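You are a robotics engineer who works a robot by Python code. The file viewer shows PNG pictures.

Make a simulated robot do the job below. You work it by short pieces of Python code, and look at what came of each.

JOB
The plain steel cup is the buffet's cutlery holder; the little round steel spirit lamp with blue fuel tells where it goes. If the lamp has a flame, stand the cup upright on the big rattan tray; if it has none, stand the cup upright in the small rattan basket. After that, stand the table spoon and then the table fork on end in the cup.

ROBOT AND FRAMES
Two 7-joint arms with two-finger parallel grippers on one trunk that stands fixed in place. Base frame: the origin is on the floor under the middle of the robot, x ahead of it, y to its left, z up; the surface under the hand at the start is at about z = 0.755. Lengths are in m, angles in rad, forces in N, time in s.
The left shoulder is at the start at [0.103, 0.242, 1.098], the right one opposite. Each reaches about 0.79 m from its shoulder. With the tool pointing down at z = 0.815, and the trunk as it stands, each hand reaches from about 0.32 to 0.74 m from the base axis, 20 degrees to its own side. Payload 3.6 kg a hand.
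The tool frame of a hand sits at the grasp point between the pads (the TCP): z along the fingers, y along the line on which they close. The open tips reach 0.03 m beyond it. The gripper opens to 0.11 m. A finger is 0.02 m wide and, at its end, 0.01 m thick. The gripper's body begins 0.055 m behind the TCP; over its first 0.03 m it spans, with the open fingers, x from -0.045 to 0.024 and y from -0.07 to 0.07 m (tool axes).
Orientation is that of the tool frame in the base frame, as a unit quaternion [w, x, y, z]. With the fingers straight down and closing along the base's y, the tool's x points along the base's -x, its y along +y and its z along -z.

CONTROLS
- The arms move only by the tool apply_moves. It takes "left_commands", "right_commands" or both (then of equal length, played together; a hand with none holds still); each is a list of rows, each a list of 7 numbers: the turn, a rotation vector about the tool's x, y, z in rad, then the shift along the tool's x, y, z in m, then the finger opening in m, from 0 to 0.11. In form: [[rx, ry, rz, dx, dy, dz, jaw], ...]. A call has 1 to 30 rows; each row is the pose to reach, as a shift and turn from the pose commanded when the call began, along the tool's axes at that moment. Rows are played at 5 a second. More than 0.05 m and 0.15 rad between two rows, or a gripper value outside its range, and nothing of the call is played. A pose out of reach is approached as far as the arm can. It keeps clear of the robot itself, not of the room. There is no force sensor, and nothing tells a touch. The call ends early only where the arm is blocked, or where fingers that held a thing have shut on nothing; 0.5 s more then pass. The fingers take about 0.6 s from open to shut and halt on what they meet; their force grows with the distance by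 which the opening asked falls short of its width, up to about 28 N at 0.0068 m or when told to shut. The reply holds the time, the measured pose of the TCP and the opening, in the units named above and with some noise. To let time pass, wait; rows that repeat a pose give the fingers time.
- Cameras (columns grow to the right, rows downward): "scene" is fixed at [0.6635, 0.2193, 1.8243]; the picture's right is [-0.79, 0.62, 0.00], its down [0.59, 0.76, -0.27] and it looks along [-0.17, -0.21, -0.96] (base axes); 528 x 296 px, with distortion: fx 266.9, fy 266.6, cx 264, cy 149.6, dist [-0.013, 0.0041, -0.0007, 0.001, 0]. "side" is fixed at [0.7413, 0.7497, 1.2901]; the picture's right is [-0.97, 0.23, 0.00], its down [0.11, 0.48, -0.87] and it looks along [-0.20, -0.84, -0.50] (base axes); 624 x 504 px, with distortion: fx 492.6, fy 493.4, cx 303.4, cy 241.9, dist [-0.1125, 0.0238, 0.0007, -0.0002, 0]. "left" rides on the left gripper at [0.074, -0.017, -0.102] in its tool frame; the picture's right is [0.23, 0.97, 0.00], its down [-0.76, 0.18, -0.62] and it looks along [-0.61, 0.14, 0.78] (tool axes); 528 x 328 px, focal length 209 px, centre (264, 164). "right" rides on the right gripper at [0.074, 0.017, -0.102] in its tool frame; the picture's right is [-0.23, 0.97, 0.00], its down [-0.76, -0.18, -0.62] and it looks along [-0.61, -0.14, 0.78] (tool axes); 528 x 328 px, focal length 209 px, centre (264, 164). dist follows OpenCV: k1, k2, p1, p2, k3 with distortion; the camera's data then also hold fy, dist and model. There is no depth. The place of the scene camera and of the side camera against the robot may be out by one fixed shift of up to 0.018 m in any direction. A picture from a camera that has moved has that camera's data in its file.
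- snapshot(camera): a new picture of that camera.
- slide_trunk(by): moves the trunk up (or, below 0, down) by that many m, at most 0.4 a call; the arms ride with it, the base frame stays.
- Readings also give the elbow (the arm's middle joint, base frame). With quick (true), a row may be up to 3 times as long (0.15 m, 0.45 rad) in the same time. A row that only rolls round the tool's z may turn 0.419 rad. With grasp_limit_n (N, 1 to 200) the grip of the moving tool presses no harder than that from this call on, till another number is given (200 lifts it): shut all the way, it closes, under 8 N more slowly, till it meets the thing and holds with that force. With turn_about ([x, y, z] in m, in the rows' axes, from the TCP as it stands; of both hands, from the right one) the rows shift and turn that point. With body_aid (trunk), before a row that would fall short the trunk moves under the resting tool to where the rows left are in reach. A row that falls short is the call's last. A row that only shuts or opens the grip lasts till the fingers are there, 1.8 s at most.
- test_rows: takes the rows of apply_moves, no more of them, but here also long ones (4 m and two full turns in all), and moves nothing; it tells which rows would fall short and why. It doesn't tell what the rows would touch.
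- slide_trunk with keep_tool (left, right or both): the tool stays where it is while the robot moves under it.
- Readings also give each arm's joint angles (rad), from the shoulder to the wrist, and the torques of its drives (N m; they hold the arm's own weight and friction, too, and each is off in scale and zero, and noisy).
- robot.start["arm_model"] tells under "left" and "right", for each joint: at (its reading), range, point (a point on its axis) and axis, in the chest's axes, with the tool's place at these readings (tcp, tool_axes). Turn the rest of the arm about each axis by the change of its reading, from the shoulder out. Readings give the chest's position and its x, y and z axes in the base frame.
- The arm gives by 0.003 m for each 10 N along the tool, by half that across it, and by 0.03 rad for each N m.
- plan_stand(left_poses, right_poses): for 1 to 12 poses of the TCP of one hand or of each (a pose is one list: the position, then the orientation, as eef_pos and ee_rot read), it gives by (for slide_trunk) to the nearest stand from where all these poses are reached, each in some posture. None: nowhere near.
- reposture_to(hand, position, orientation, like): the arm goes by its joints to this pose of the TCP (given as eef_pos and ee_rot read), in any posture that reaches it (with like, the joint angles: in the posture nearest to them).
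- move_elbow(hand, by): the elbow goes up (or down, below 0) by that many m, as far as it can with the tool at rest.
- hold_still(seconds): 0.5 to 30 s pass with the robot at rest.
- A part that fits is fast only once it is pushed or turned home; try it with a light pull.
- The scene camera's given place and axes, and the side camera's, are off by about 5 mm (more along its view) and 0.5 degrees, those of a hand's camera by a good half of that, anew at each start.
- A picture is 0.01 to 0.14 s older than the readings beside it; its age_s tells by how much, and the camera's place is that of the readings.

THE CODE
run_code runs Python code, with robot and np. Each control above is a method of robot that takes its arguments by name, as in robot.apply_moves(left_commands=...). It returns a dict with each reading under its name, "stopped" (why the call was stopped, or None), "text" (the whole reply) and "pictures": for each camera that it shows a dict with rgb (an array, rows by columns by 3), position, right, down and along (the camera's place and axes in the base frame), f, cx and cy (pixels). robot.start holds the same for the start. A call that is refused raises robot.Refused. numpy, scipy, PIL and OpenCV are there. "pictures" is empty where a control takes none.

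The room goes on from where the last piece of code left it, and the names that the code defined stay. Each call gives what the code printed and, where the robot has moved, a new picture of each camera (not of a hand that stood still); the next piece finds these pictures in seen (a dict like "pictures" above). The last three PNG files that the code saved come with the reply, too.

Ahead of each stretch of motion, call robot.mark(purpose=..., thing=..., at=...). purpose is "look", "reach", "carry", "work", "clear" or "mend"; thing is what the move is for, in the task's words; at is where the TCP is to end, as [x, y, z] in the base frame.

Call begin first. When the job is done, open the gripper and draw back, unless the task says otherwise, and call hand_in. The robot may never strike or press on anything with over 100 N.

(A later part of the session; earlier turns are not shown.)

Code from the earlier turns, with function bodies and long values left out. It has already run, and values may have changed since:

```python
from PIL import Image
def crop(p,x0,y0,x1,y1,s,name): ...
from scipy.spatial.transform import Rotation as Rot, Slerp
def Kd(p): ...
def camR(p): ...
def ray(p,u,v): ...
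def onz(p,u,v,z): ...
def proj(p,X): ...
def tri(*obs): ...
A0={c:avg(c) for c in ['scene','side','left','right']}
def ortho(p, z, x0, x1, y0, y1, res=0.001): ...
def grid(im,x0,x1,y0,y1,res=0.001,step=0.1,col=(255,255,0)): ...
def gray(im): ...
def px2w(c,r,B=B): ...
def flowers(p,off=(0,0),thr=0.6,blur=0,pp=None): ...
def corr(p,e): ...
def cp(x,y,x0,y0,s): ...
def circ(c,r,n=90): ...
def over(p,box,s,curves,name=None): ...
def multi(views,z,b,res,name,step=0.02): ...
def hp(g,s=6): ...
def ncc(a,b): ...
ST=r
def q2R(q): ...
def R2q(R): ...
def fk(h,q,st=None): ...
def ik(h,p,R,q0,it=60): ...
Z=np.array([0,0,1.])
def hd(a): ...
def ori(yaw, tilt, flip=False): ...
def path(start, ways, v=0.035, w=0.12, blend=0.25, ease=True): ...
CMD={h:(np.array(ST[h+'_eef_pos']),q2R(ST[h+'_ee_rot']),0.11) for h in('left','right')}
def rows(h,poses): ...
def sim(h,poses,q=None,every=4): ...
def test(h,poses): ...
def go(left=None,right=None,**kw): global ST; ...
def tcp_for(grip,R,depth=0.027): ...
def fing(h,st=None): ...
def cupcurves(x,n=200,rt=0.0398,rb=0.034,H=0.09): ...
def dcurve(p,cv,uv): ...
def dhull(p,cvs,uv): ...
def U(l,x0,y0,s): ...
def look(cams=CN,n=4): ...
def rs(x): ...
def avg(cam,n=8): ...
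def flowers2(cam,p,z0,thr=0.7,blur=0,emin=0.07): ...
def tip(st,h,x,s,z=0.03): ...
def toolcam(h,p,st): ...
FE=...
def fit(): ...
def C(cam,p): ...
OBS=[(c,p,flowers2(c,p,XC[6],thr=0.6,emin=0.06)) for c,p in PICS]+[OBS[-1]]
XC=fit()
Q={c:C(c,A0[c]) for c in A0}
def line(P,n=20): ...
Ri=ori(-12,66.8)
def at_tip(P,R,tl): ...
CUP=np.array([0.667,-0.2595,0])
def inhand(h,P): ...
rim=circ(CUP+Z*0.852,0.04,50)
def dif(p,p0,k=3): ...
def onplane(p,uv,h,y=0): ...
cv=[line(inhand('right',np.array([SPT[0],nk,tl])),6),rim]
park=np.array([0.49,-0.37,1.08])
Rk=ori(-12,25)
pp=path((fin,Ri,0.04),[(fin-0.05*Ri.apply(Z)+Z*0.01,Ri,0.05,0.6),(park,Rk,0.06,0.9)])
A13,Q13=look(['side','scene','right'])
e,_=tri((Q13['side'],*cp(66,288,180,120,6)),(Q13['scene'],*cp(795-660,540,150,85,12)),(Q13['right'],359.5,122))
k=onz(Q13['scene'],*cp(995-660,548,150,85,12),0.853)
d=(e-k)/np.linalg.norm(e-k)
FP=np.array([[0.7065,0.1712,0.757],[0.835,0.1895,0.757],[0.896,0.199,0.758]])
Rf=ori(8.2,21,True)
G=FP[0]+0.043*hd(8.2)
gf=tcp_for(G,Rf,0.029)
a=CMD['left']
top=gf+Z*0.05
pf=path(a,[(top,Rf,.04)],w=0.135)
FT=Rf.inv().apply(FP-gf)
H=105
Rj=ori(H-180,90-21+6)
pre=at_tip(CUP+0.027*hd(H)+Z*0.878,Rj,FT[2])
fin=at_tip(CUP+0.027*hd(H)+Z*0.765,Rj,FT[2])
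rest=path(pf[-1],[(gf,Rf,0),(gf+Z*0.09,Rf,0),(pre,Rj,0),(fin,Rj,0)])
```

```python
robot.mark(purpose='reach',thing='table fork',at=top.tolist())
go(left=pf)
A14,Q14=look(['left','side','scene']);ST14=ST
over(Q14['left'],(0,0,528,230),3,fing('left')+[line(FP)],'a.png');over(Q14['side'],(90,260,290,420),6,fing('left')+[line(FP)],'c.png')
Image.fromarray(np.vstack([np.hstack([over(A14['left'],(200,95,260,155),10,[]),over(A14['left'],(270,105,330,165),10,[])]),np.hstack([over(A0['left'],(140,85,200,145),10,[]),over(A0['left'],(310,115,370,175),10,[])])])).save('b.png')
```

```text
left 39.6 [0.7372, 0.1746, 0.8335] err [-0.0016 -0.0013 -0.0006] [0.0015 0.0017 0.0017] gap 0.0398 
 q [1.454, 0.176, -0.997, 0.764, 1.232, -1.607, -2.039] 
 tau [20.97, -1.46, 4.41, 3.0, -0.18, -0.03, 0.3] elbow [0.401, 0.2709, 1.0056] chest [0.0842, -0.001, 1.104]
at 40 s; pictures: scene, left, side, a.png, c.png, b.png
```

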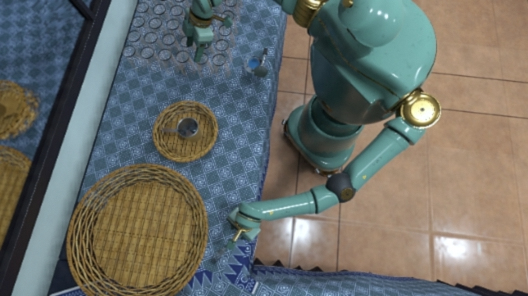

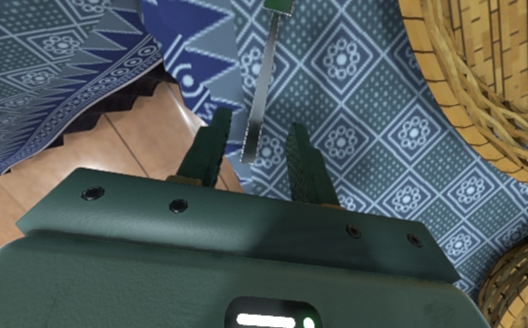

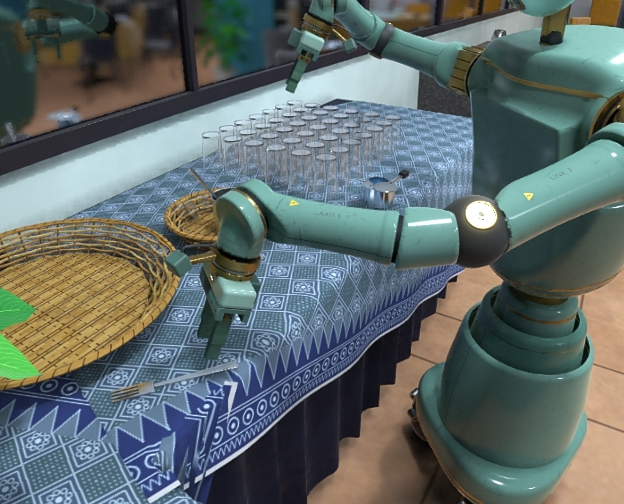

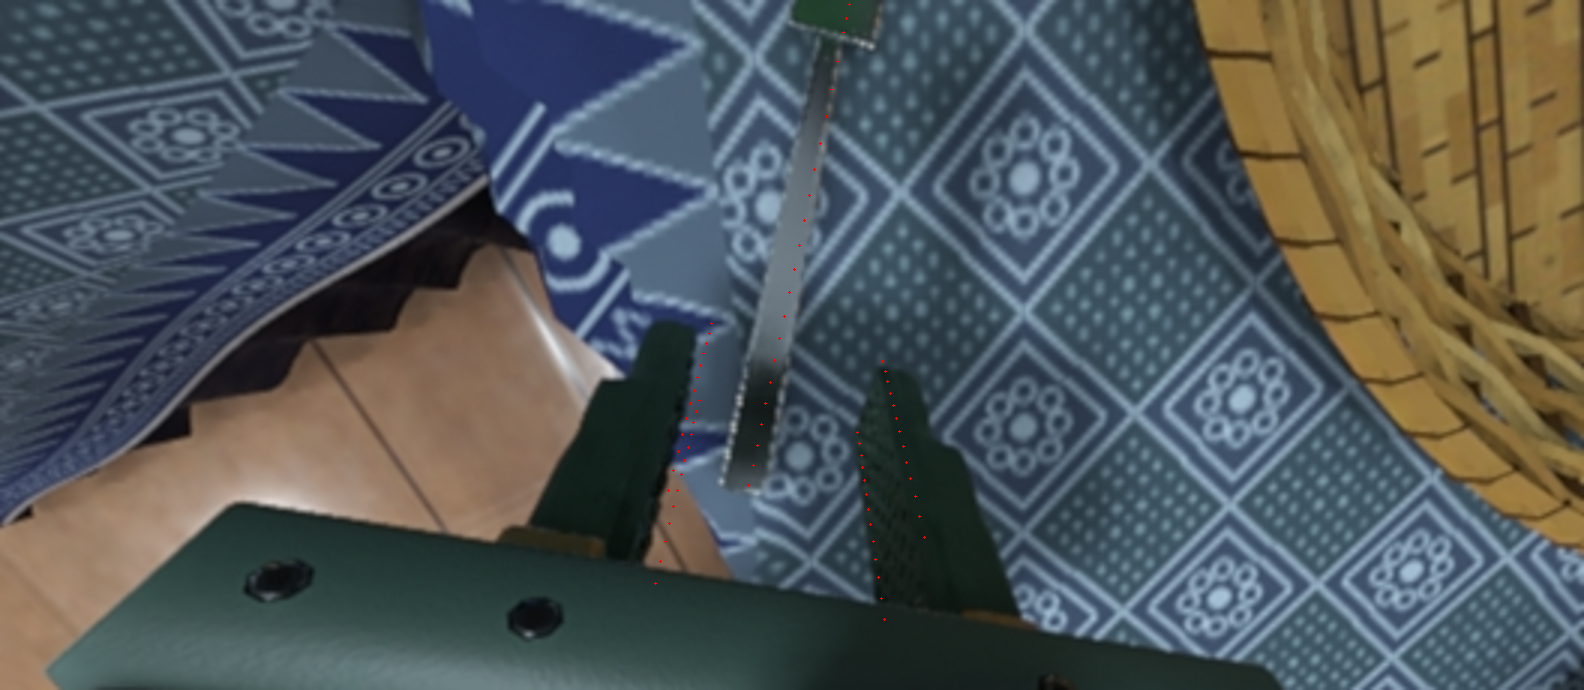

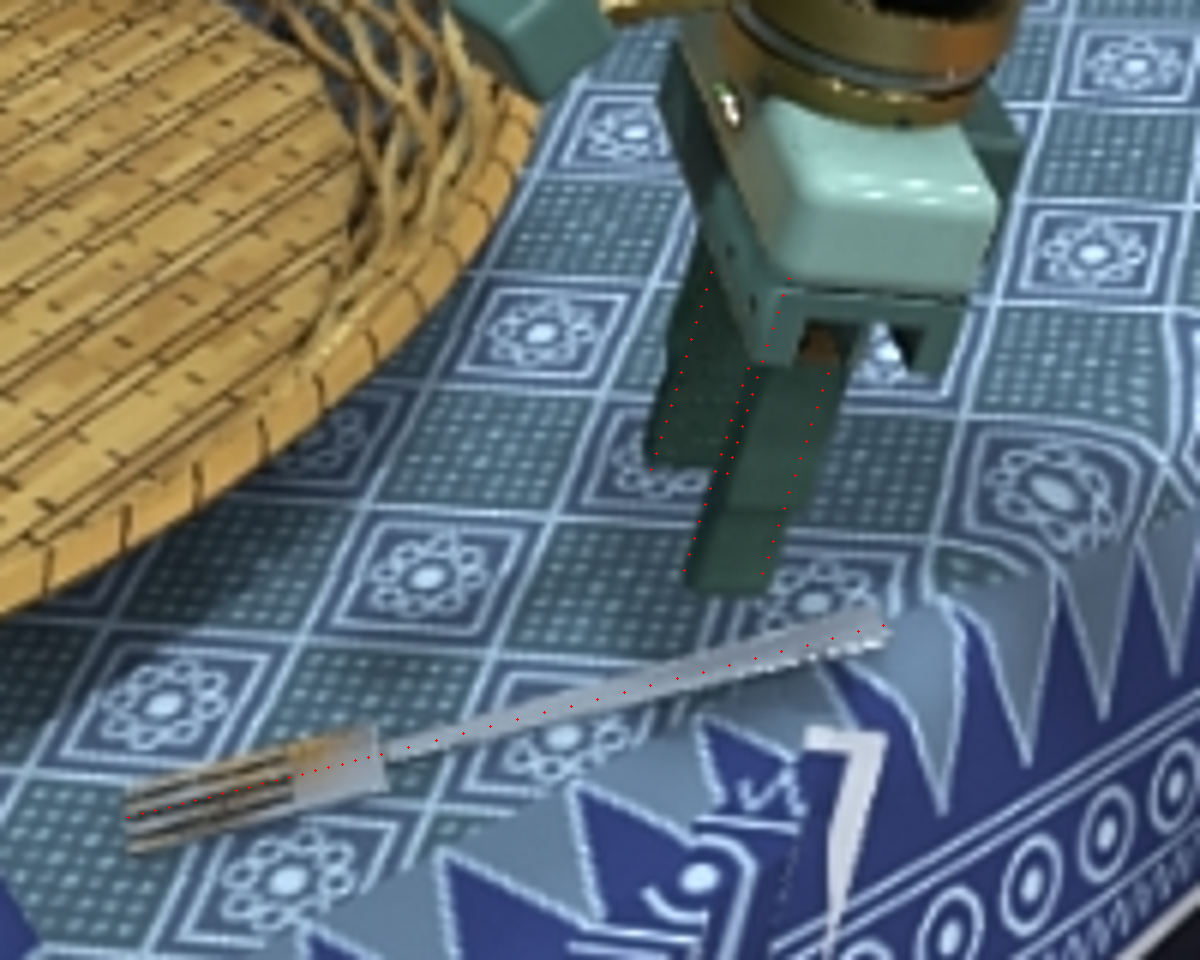

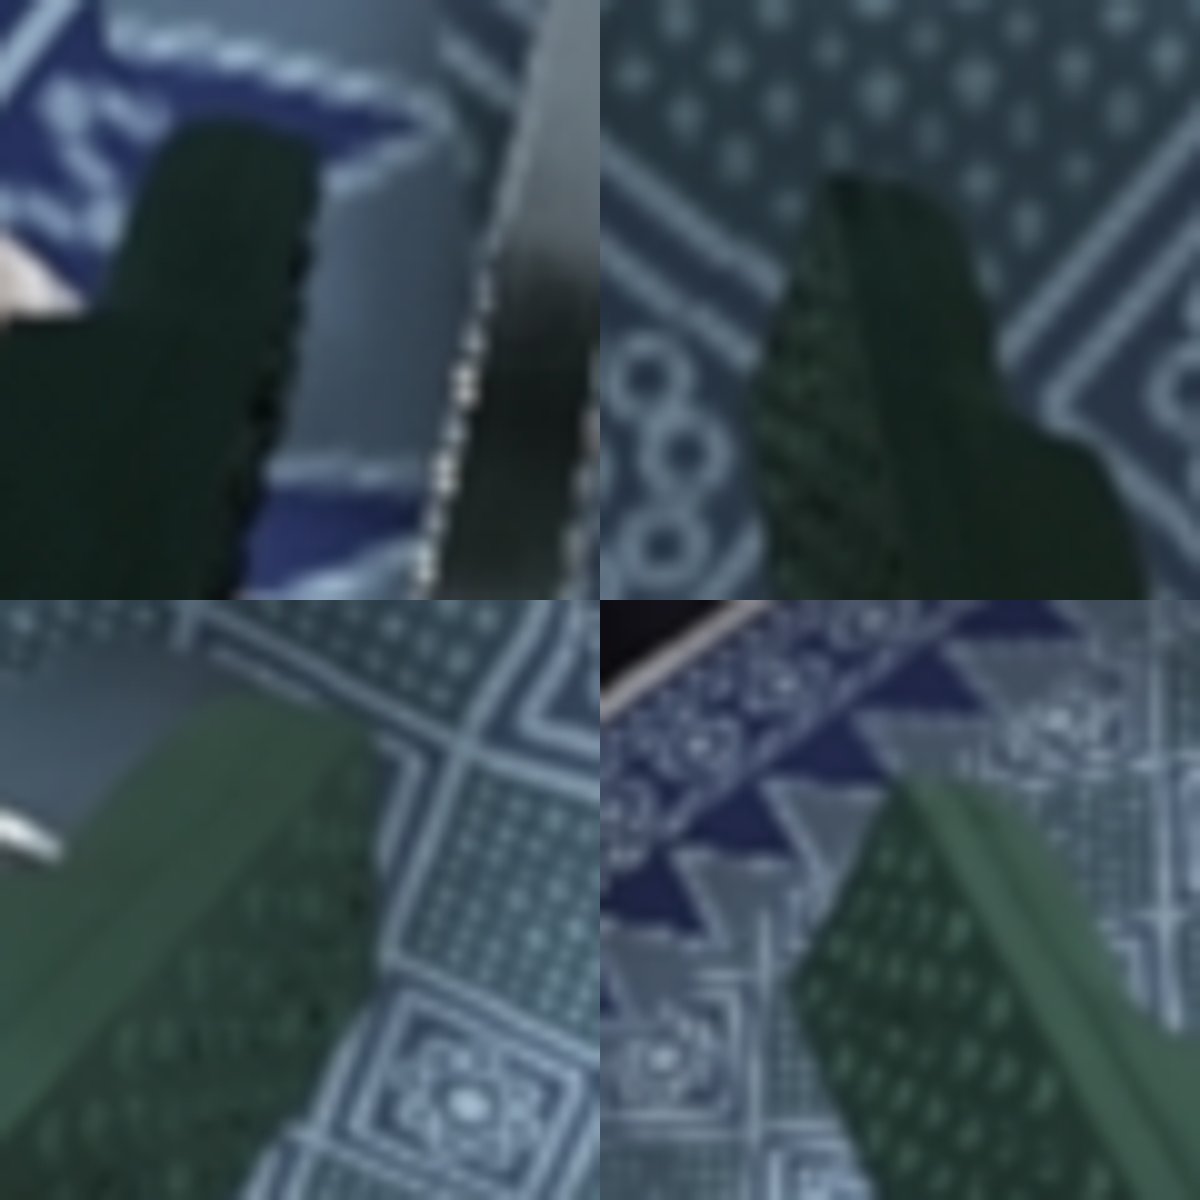

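```python
FE+=[('left',.0398,.01,-1,cp(322,142,200,95,10)),('left',.0398,.01,1,cp(225,170,270,105,10)),('left',.0398,-.01,1,cp(147,390,270,105,10)),
('left',.11,.01,-1,cp(372,125,140,85,10)),('left',.11,-.01,-1,cp(378,380,140,85,10)),('left',.11,.01,1,cp(300,175,310,115,10)),('left',.11,-.01,1,cp(187,385,310,115,10))]
OBS.append(('left',A14['left'],flowers2('left',A14['left'],XC[6],thr=0.6,emin=0.06)))
XC=fit();Q14={c:C(c,A14[c]) for c in A14}
e0=tri((Q14['left'],*cp(743,490,0,0,3)),(Q14['side'],*cp(884,625,90,260,6)));e1=tri((Q14['left'],*cp(830,36,0,0,3)),(Q14['side'],*cp(382,757,90,260,6)));print(e0,e1)
over(Q14['side'],(345,140,425,220),9,[],'a.png');
```

```text
right 19 0.18 [ 0.0005  0.0002 -0.0002  0.0002  0.0004 -0.0013]
right 5 0.03 [ 0.0006  0.0004 -0.0001 -0.0013  0.0016  0.0007]
right 6 0.05 [-0.0002 -0.0008 -0.0003  0.0014  0.0005 -0.0001]
right 3 0.04 [ 0.0001  0.0004 -0.0005 -0.0004  0.0002 -0.0005]
right 3 0.18 [ 0.0003 -0.0008  0.0005  0.0007  0.0009  0.0006]
right 4 0.05 [-0.0004 -0.     -0.0005 -0.0005 -0.001  -0.0003]
right 5 0.13 [-0.0003 -0.0001  0.0004  0.0008 -0.0008  0.0004]
left 10 0.06 [-0.0004  0.0005 -0.0002 -0.0008 -0.0009 -0.0009]
side 26 0.06 None
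side 28 0.07 None
scene 19 0.06 None
left 7 0.06 [ 0.0005 -0.0002  0.0002  0.001   0.0004 -0.    ]
f [0.  0.5] f [ 0.3 -0.1] f [-0.5  0.6] f [-0.4  0.8] f [-0.3 -0.2] f [ 0.2 -0.1] f [-0.  -0.9] f [-0.4 -0.1] f [0.2 0.3] f [0.3 0.4] f [ 0.1 -0.4] f [ 0.2 -0.2] f [-0.4  0.1] f [ 0.1 -0.2] 
 [ 0.524  -0.1136 -0.0668 -0.0341  0.0343 -0.0669  0.7545] [0.0005 0.0003 0.0001 0.0001 0.0001 0.0001 0.0007]
[[-0.0034  0.0021 -0.0022 -0.0018  0.0021 -0.0021]
 [ 0.0034  0.0036  0.0027  0.0019 -0.0031 -0.0027]
 [ 0.0071 -0.0095 -0.0044  0.0021  0.0002  0.0038]
 [ 0.0101 -0.0095 -0.0007  0.0018 -0.0075 -0.0028]] [-0.0007  0.0013 -0.0002]
(array([0.7058, 0.1705, 0.7555]), [0.0001, 0.0001]) (array([0.8344, 0.1908, 0.7564]), [0.0001, 0.0001])
at 40 s; pictures: a.png
```

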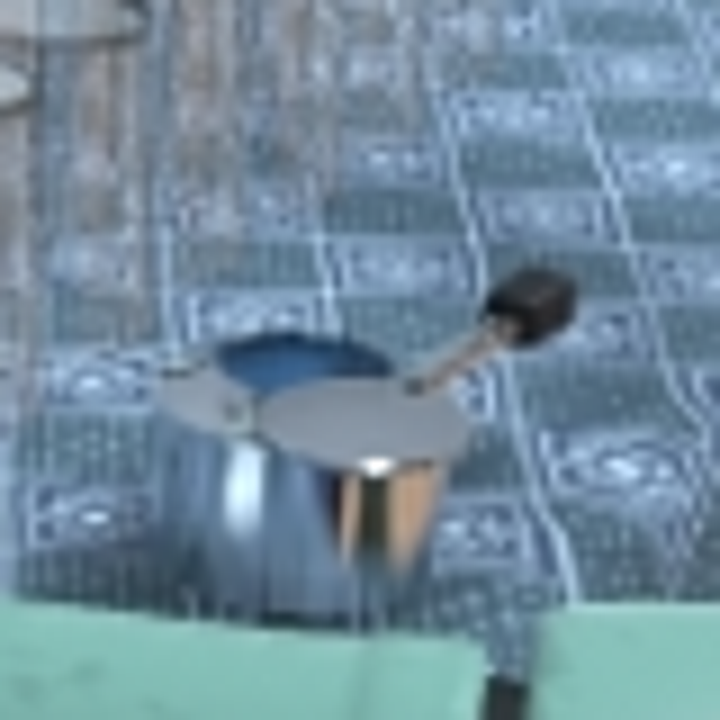

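```python
FP=np.array([[0.7058,0.1705,0.756],[0.8344,0.1908,0.756],onz(Q14['side'],*cp(128,820,90,260,6),0.7565)]);print(FP)
Rf=ori(9.0,18,True);gf=tcp_for(FP[0]+0.041*hd(9),Rf,0.03);gf[2]=0.7853;gf[1]+=0.0007
robot.mark(purpose='reach',thing='table fork',at=gf.tolist())
go(left=path(CMD['left'],[(gf+Z*0.014,Rf,0.034,0.5),(gf,Rf,0.034,0.17)]))
A15,Q15=look(['left','side'])
print([f[:,2].min() for f in fing('left')])
over(Q15['left'],(130,0,400,220),4,fing('left')+[line(FP)],'a.png');over(Q15['side'],(160,320,270,410),9,fing('left')+[line(FP)],'c.png');
```

```text
[[0.7058 0.1705 0.756 ]
 [0.8344 0.1908 0.756 ]
 [0.8959 0.1995 0.7565]]
left 41.1 [0.736, 0.1758, 0.7864] err [-0.0011 -0.0004  0.0011] [ 0.0034  0.0023 -0.0005] gap 0.0338 
 q [1.44, 0.094, -1.0, 0.545, 1.203, -1.477, -2.169] 
 tau [19.95, -2.12, 3.1, 2.11, -0.39, 0.17, 0.29] elbow [0.4018, 0.2498, 1.003] chest [0.0841, -0.0011, 1.1041]
[np.float64(0.7548414834437086), np.float64(0.7547161324503311)]
at 41 s; pictures: scene, left, side, a.png, c.png
```

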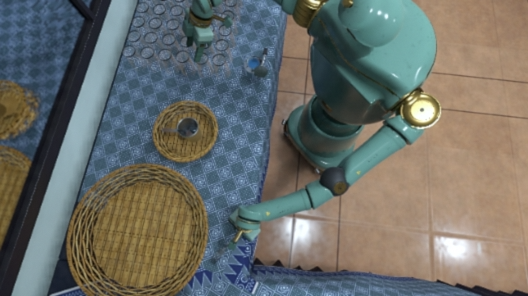

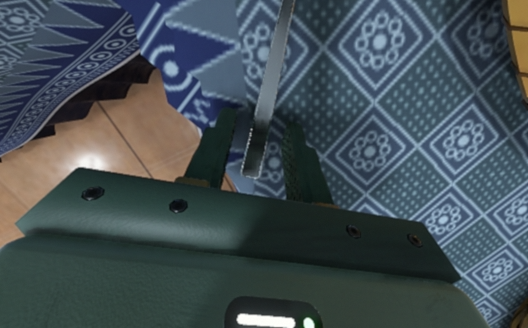

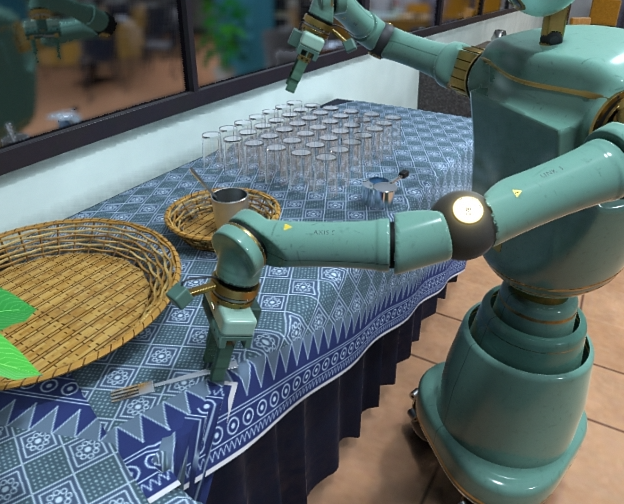

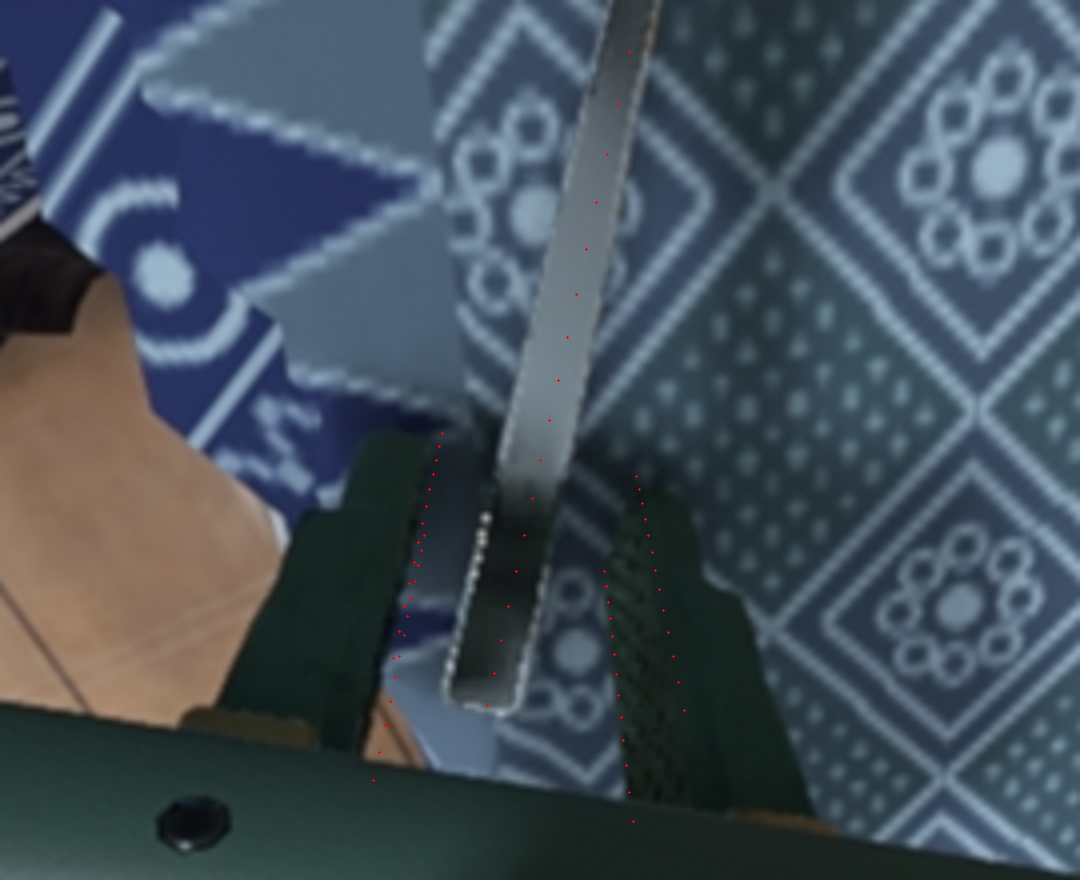

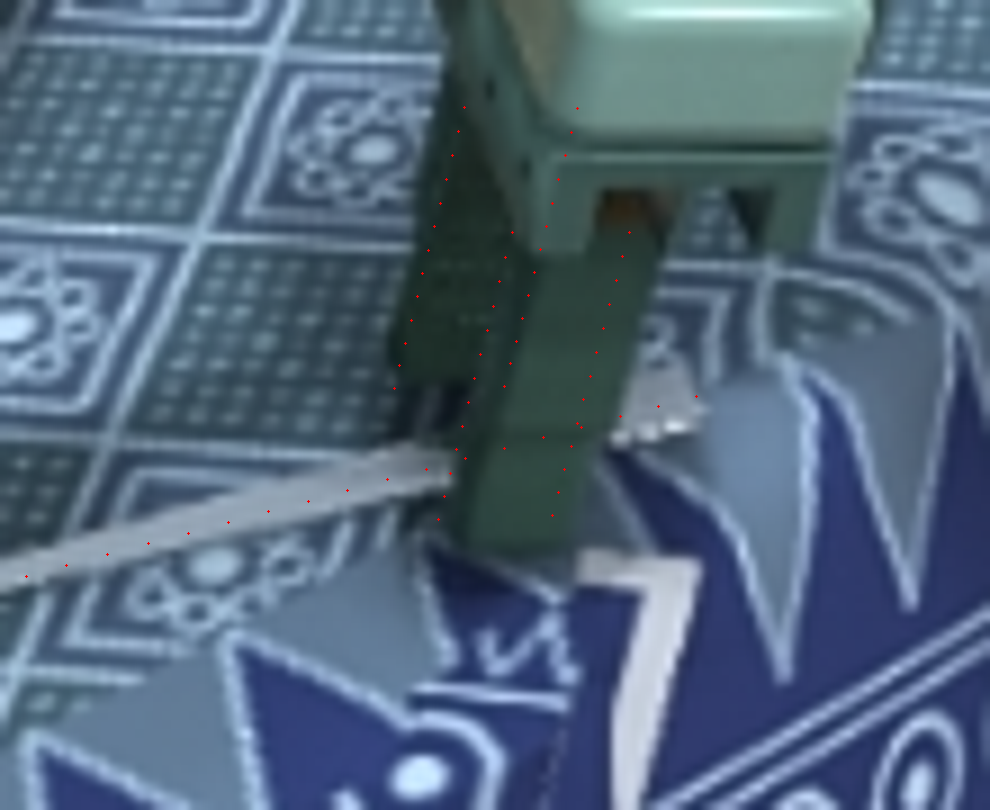

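```python
go(left=[(gf,Rf,0.0)])
A16,Q16=look(['left','side'])
FT=q2R(ST['left_ee_rot']).inv().apply(FP-np.array(ST['left_eef_pos']));print(FT)
if ST['left_finger_gap']>0.007:
    H=103;Rj=ori(H-180,90-18+5);pre=at_tip(CUP+0.024*hd(H)+Z*0.875,Rj,FT[2])
    robot.mark(purpose='carry',thing='table fork',at=pre.tolist())
    go(left=path((gf,Rf,0),[(gf+Z*0.02,Rf,0,0.3),(gf+Z*0.07-0.012*hd(9),Rf,0,0.5)]))
A17,Q17=look(['left','side'])
Image.fromarray(np.hstack([over(Q16['left'],(180,0,350,220),3,[]),over(Q17['left'],(180,0,350,220),3,[])])).save('a.png')
over(Q17['side'],(80,270,280,420),6,fing('left')+[line(inhand('left',FT))],'c.png');
```

```text
left 41.7 [0.7362, 0.1755, 0.7864] err [-0.0009 -0.0007  0.0011] [ 0.0014  0.0021 -0.0008] gap 0.0126 
 q [1.443, 0.089, -1.0, 0.534, 1.203, -1.47, -2.175] 
 tau [18.99, -2.08, 2.91, 2.57, -0.1, 0.01, 0.27] elbow [0.4004, 0.2428, 1.003] chest [0.0837, -0.0011, 1.1041]
[[-0.0387  0.0003  0.0195]
 [ 0.0852  0.0002  0.0595]
 [ 0.1445  0.0012  0.0781]]
left 43.4 [0.7244, 0.174, 0.8552] err [-0.0009 -0.0003 -0.0001] [ 0.0013  0.0041 -0.0008] gap 0.0126 
 q [1.461, 0.195, -0.942, 0.841, 1.309, -1.773, -1.955] 
 tau [21.84, -2.05, 4.7, 2.91, -0.17, -0.1, 0.22] elbow [0.4033, 0.2809, 1.008] chest [0.0842, -0.0011, 1.104]
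at 43 s; pictures: scene, left, side, a.png, c.png
```

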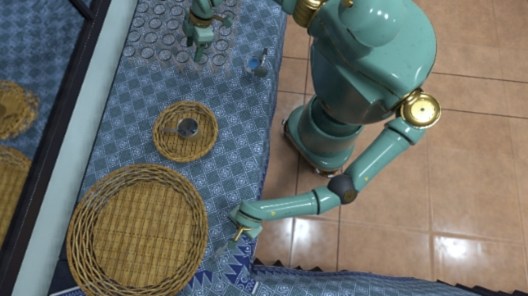

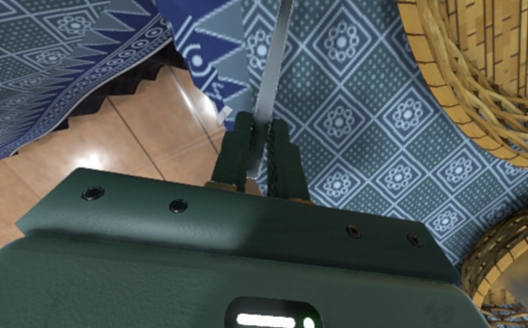

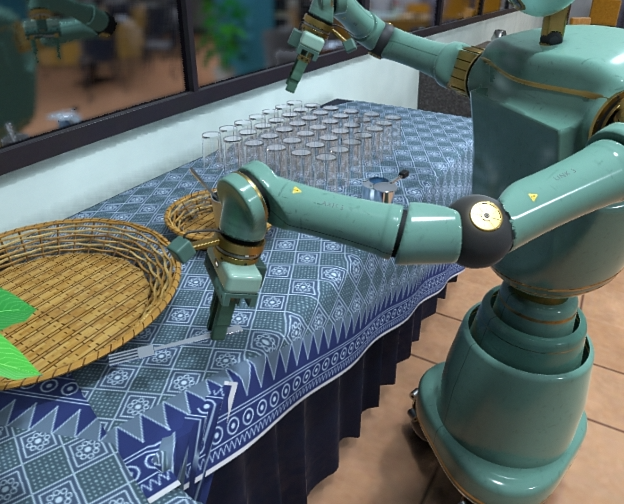

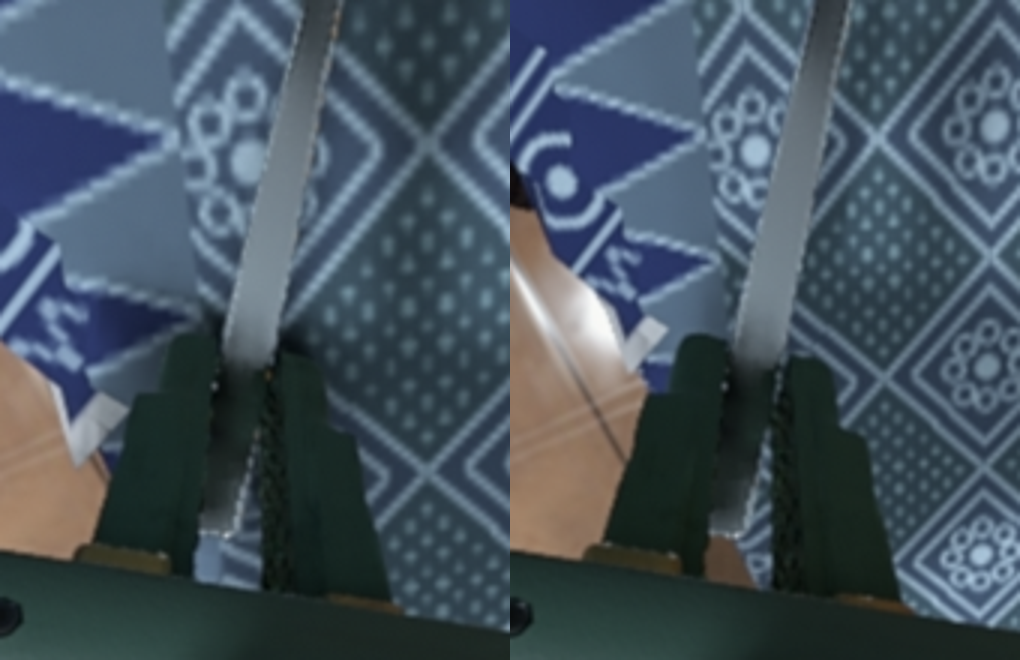

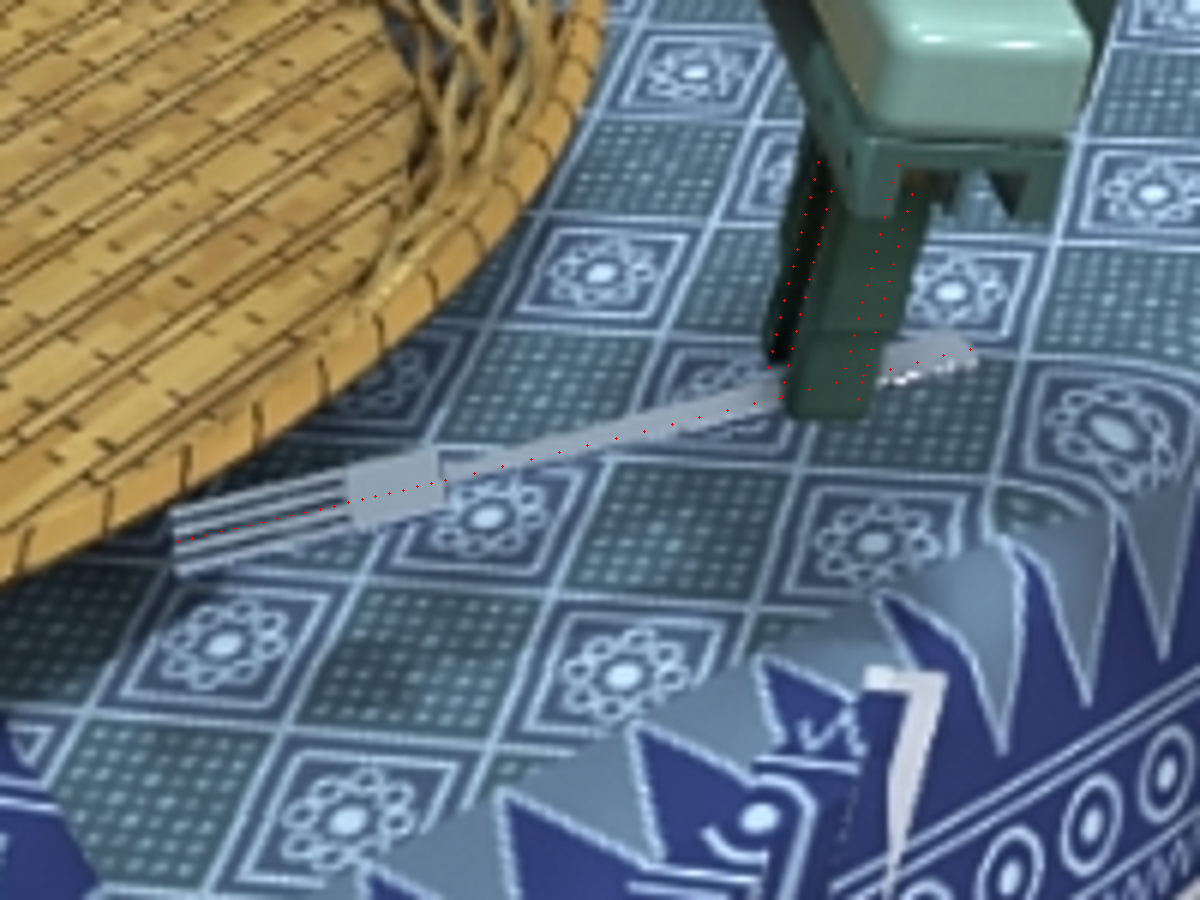

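```python
a=CMD['left'];SL=Slerp([0,1],Rot.concatenate([Rf,Rj]))
def mid(f,off): return (a[0]*(1-f)+pre*f+np.array(off),SL(f),0,0.9)
pp=path(a,[mid(0.25,[-0.035,0,0.035]),mid(0.8,[-0.012,0,0.04]),(pre,Rj,0,0.8)])
print(np.array([x[0]+x[1].apply(FT[2]) for x in pp]))
fin=at_tip(CUP+0.028*hd(H)+Z*0.765,Rj,FT[2]);dn=path(pp[-1],[(fin,Rj,0)])
sim('left',pp+dn,every=3);test('left',pp+dn)
```

```text
[[ 0.8814  0.1955  0.8272]
 [ 0.8713  0.1873  0.8313]
 [ 0.8566  0.1753  0.8367]
 [ 0.8411  0.1622  0.8419]
 [ 0.8248  0.148   0.8471]
 [ 0.8097  0.1327  0.851 ]
 [ 0.798   0.1162  0.8522]
 [ 0.7886  0.0985  0.8516]
 [ 0.7788  0.0797  0.8513]
 [ 0.7687  0.0597  0.8516]
 [ 0.7583  0.0385  0.8525]
 [ 0.7477  0.0163  0.8541]
 [ 0.7371 -0.007   0.8564]
 [ 0.7265 -0.0313  0.8597]
 [ 0.716  -0.0566  0.8639]
 [ 0.7057 -0.0827  0.8692]
 [ 0.696  -0.1092  0.8743]
 [ 0.6876 -0.135   0.8761]
 [ 0.6802 -0.16    0.8749]
 [ 0.6735 -0.1852  0.8741]
 [ 0.6672 -0.2107  0.8741]
 [ 0.663  -0.2293  0.8747]
 [ 0.6616 -0.2361  0.875 ]]
2 [0.704 0.139 0.886] [ 1.49  0.16 -0.87  0.86  1.48 -1.95 -1.72] e0.0000 dq0.13 el [0.4  0.27 1.02] wr [0.66 0.15 1.07]
5 [0.675 0.085 0.931] [ 1.52  0.11 -0.78  0.91  1.74 -2.12 -1.33] e0.0000 dq0.12 el [0.41 0.26 1.03] wr [0.66 0.13 1.11]
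8 [0.667 0.031 0.961] [ 1.57  0.03 -0.72  0.8   1.85 -2.06 -1.14] e0.0000 dq0.05 el [0.41 0.23 1.05] wr [0.66 0.12 1.13]
11 [ 0.662 -0.023  0.989] [ 1.58 -0.04 -0.65  0.74  1.9  -1.93 -0.98] e0.0000 dq0.05 el [0.41 0.21 1.05] wr [0.66 0.1  1.14]
14 [ 0.657 -0.077  1.016] [ 1.55 -0.09 -0.61  0.77  1.9  -1.72 -0.82] e0.0000 dq0.08 el [0.41 0.2  1.05] wr [0.66 0.07 1.13]
17 [ 0.653 -0.13   1.037] [ 1.5  -0.14 -0.62  0.84  1.84 -1.43 -0.67] e0.0000 dq0.10 el [0.4  0.18 1.03] wr [0.64 0.04 1.12]
20 [ 0.651 -0.178  1.034] [ 1.42 -0.18 -0.68  0.89  1.77 -1.09 -0.59] e0.0000 dq0.12 el [0.39 0.17 1.01] wr [0.62 0.   1.09]
23 [ 0.651 -0.194  1.026] [ 1.41 -0.18 -0.76  0.89  1.78 -0.94 -0.59] e0.0000 dq0.02 el [0.39 0.16 1.  ] wr [ 0.61 -0.01  1.07]
26 [ 0.65  -0.191  0.949] [ 1.3  -0.19 -0.8   0.81  1.87 -0.87 -0.83] e0.0000 dq0.10 el [0.38 0.16 0.97] wr [ 0.61 -0.01  0.99]
28 [ 0.65  -0.19   0.923] [ 1.27 -0.19 -0.81  0.75  1.93 -0.85 -0.94] e0.0000 dq0.03 el [0.37 0.16 0.96] wr [ 0.61 -0.01  0.97]
every row is in reach
at 43 s; pictures: scene, side
```

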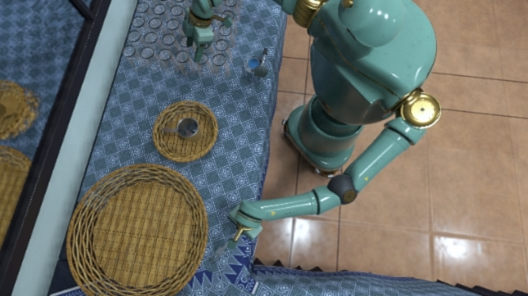

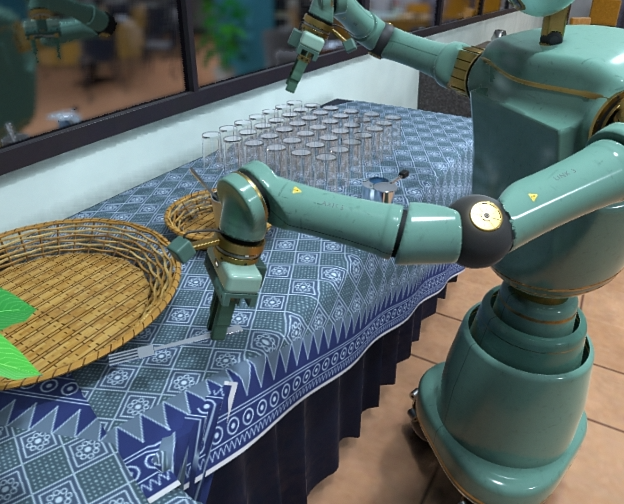

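```python
go(left=pp)
A18,Q18=look()
def forkpts():
    P=[line(FT,8)]+[np.array([FT[k]+[0,y,0] for y in np.linspace(-.012,.012,7)]) for k in(1,2)]
    return inhand('left',np.vstack(P))
cv=[forkpts(),rim]
Image.fromarray(np.hstack([over(Q18['side'],(180,110,290,250),6,cv),over(Q18['scene'],(150,90,220,160),12,cv)])).save('c.png')
over(Q18['right'],(300,0,528,170),6,cv+fing('left'),'a.png');
```

```text
left 48.3 [0.6494, -0.1942, 1.0343] err [-0.0012 -0.0003  0.001 ] [-0.0007 -0.0018  0.0009] gap 0.0126 
 q [1.36, -0.253, -0.59, 0.904, 1.625, -1.051, -0.543] 
 tau [18.93, -4.67, 3.72, 5.43, 0.53, 0.68, 0.25] elbow [0.3826, 0.1435, 0.9898] chest [0.0842, -0.0011, 1.1039]
at 48 s; pictures: scene, left, side, c.png, a.png
```

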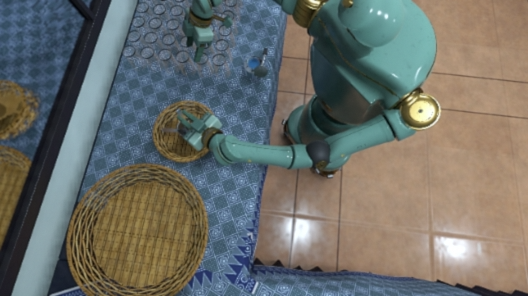

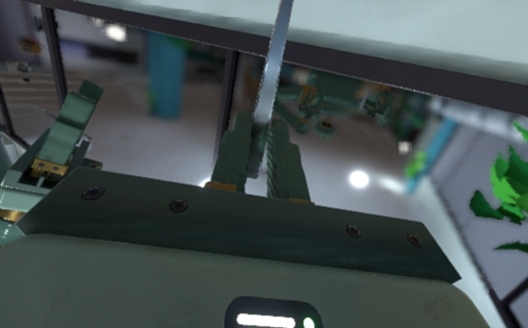

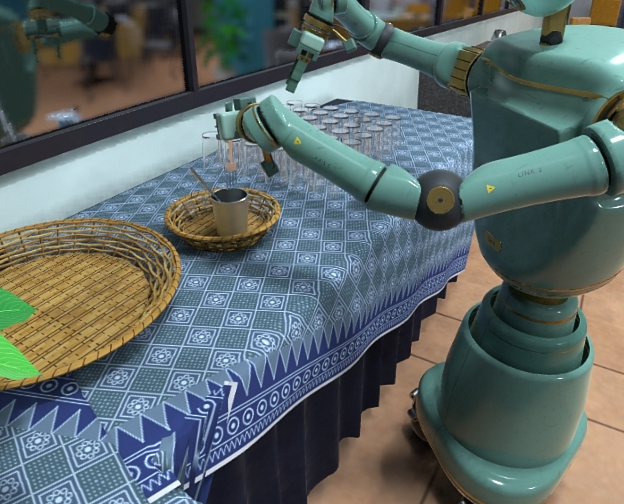

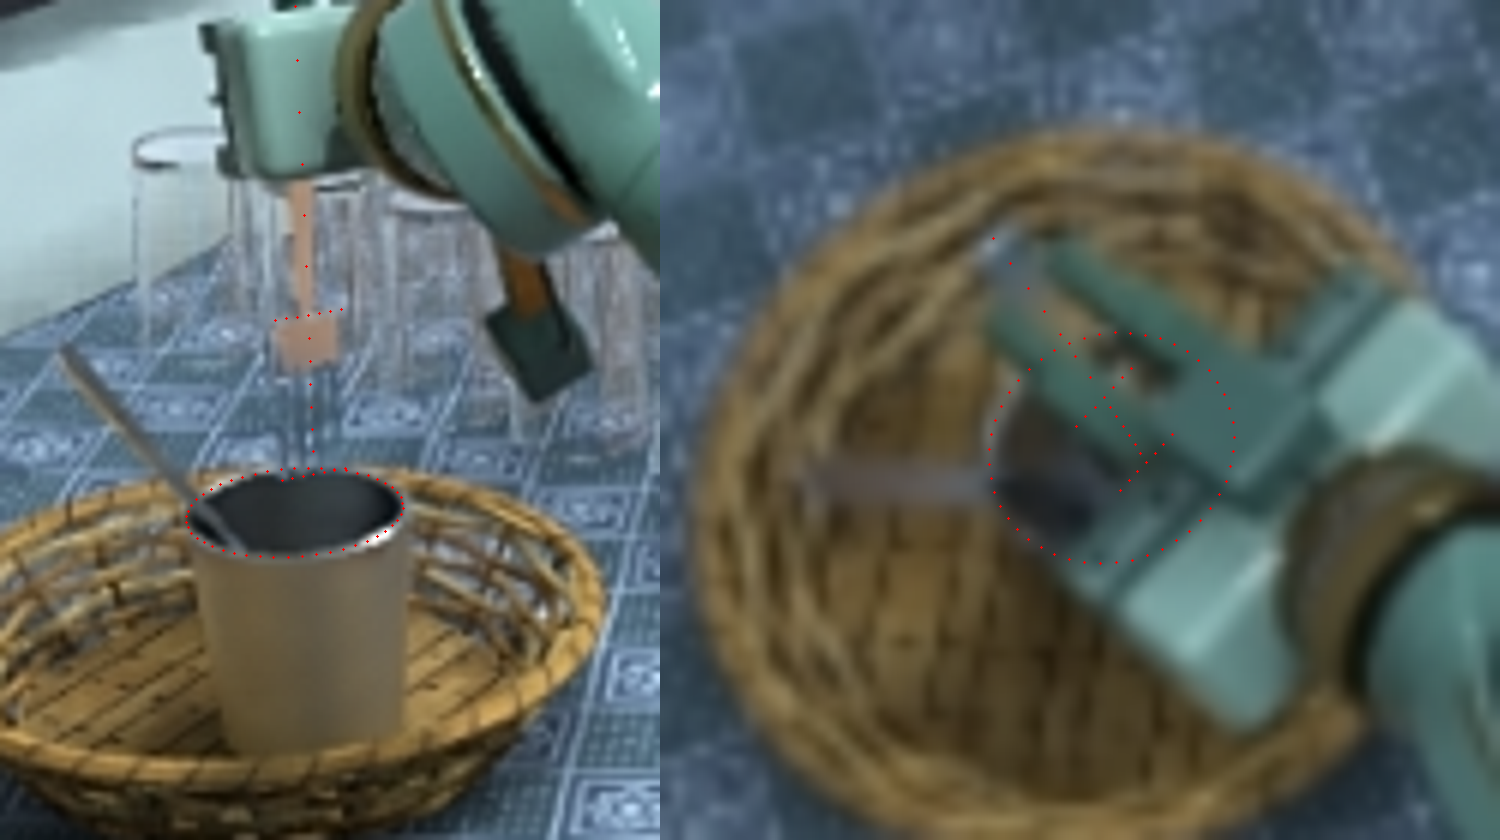

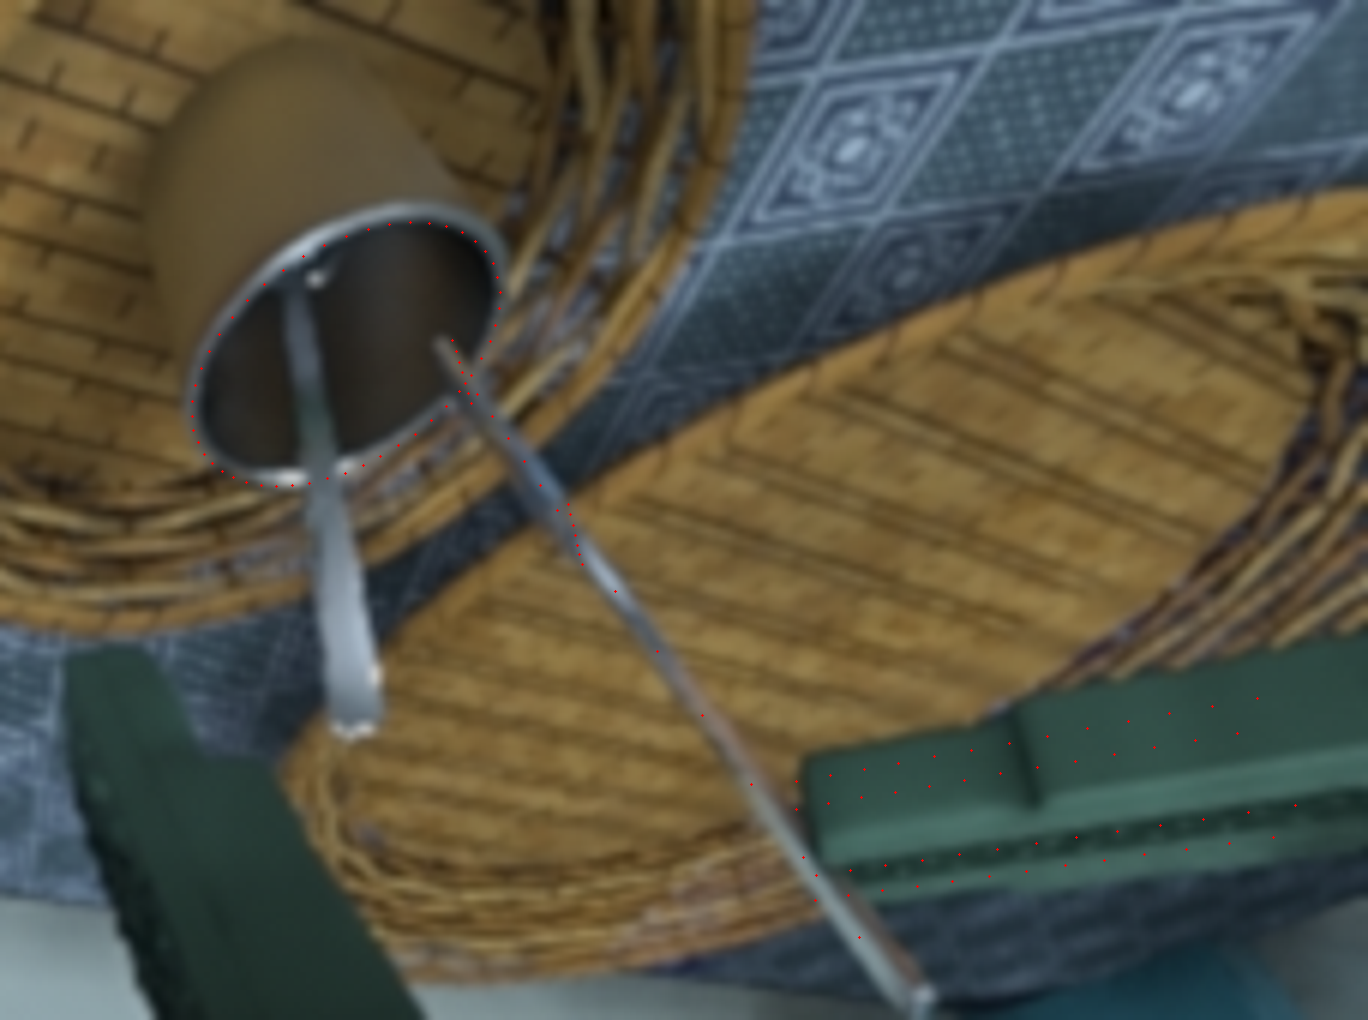

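```python
CUP=np.array([0.6665,-0.259,0])
fin=at_tip(CUP+0.030*hd(H)+Z*0.7645,Rj,FT[2])+np.array([0.001,0,0])
dn=path(CMD['left'],[(fin+Z*0.045,Rj,0,0.5),(fin+Z*0.013,Rj,0,0.2)])
test('left',dn+[(fin,Rj,0)])
robot.mark(purpose='carry',thing='table fork',at=fin.tolist())
go(left=dn)
A19,Q19=look()
over(Q19['right'],(300,0,528,170),6,[forkpts()],'a.png')
Image.fromarray(np.hstack([over(Q18['left'],(180,0,380,220),3,[]),over(Q19['left'],(180,0,380,220),3,[])])).save('b.png')
```

```text
every row is in reach
left 50.9 [0.6476, -0.1876, 0.937] err [-0.0022 -0.      0.0012] [-0.0007 -0.0018  0.0009] gap 0.0126 
 q [1.201, -0.264, -0.553, 0.824, 1.656, -1.0, -0.82] 
 tau [18.48, -5.6, 2.76, 5.88, 0.66, 0.46, 0.25] elbow [0.3623, 0.1474, 0.9515] chest [0.0843, -0.0012, 1.1039]
at 51 s; pictures: scene, left, side, a.png, b.png
```

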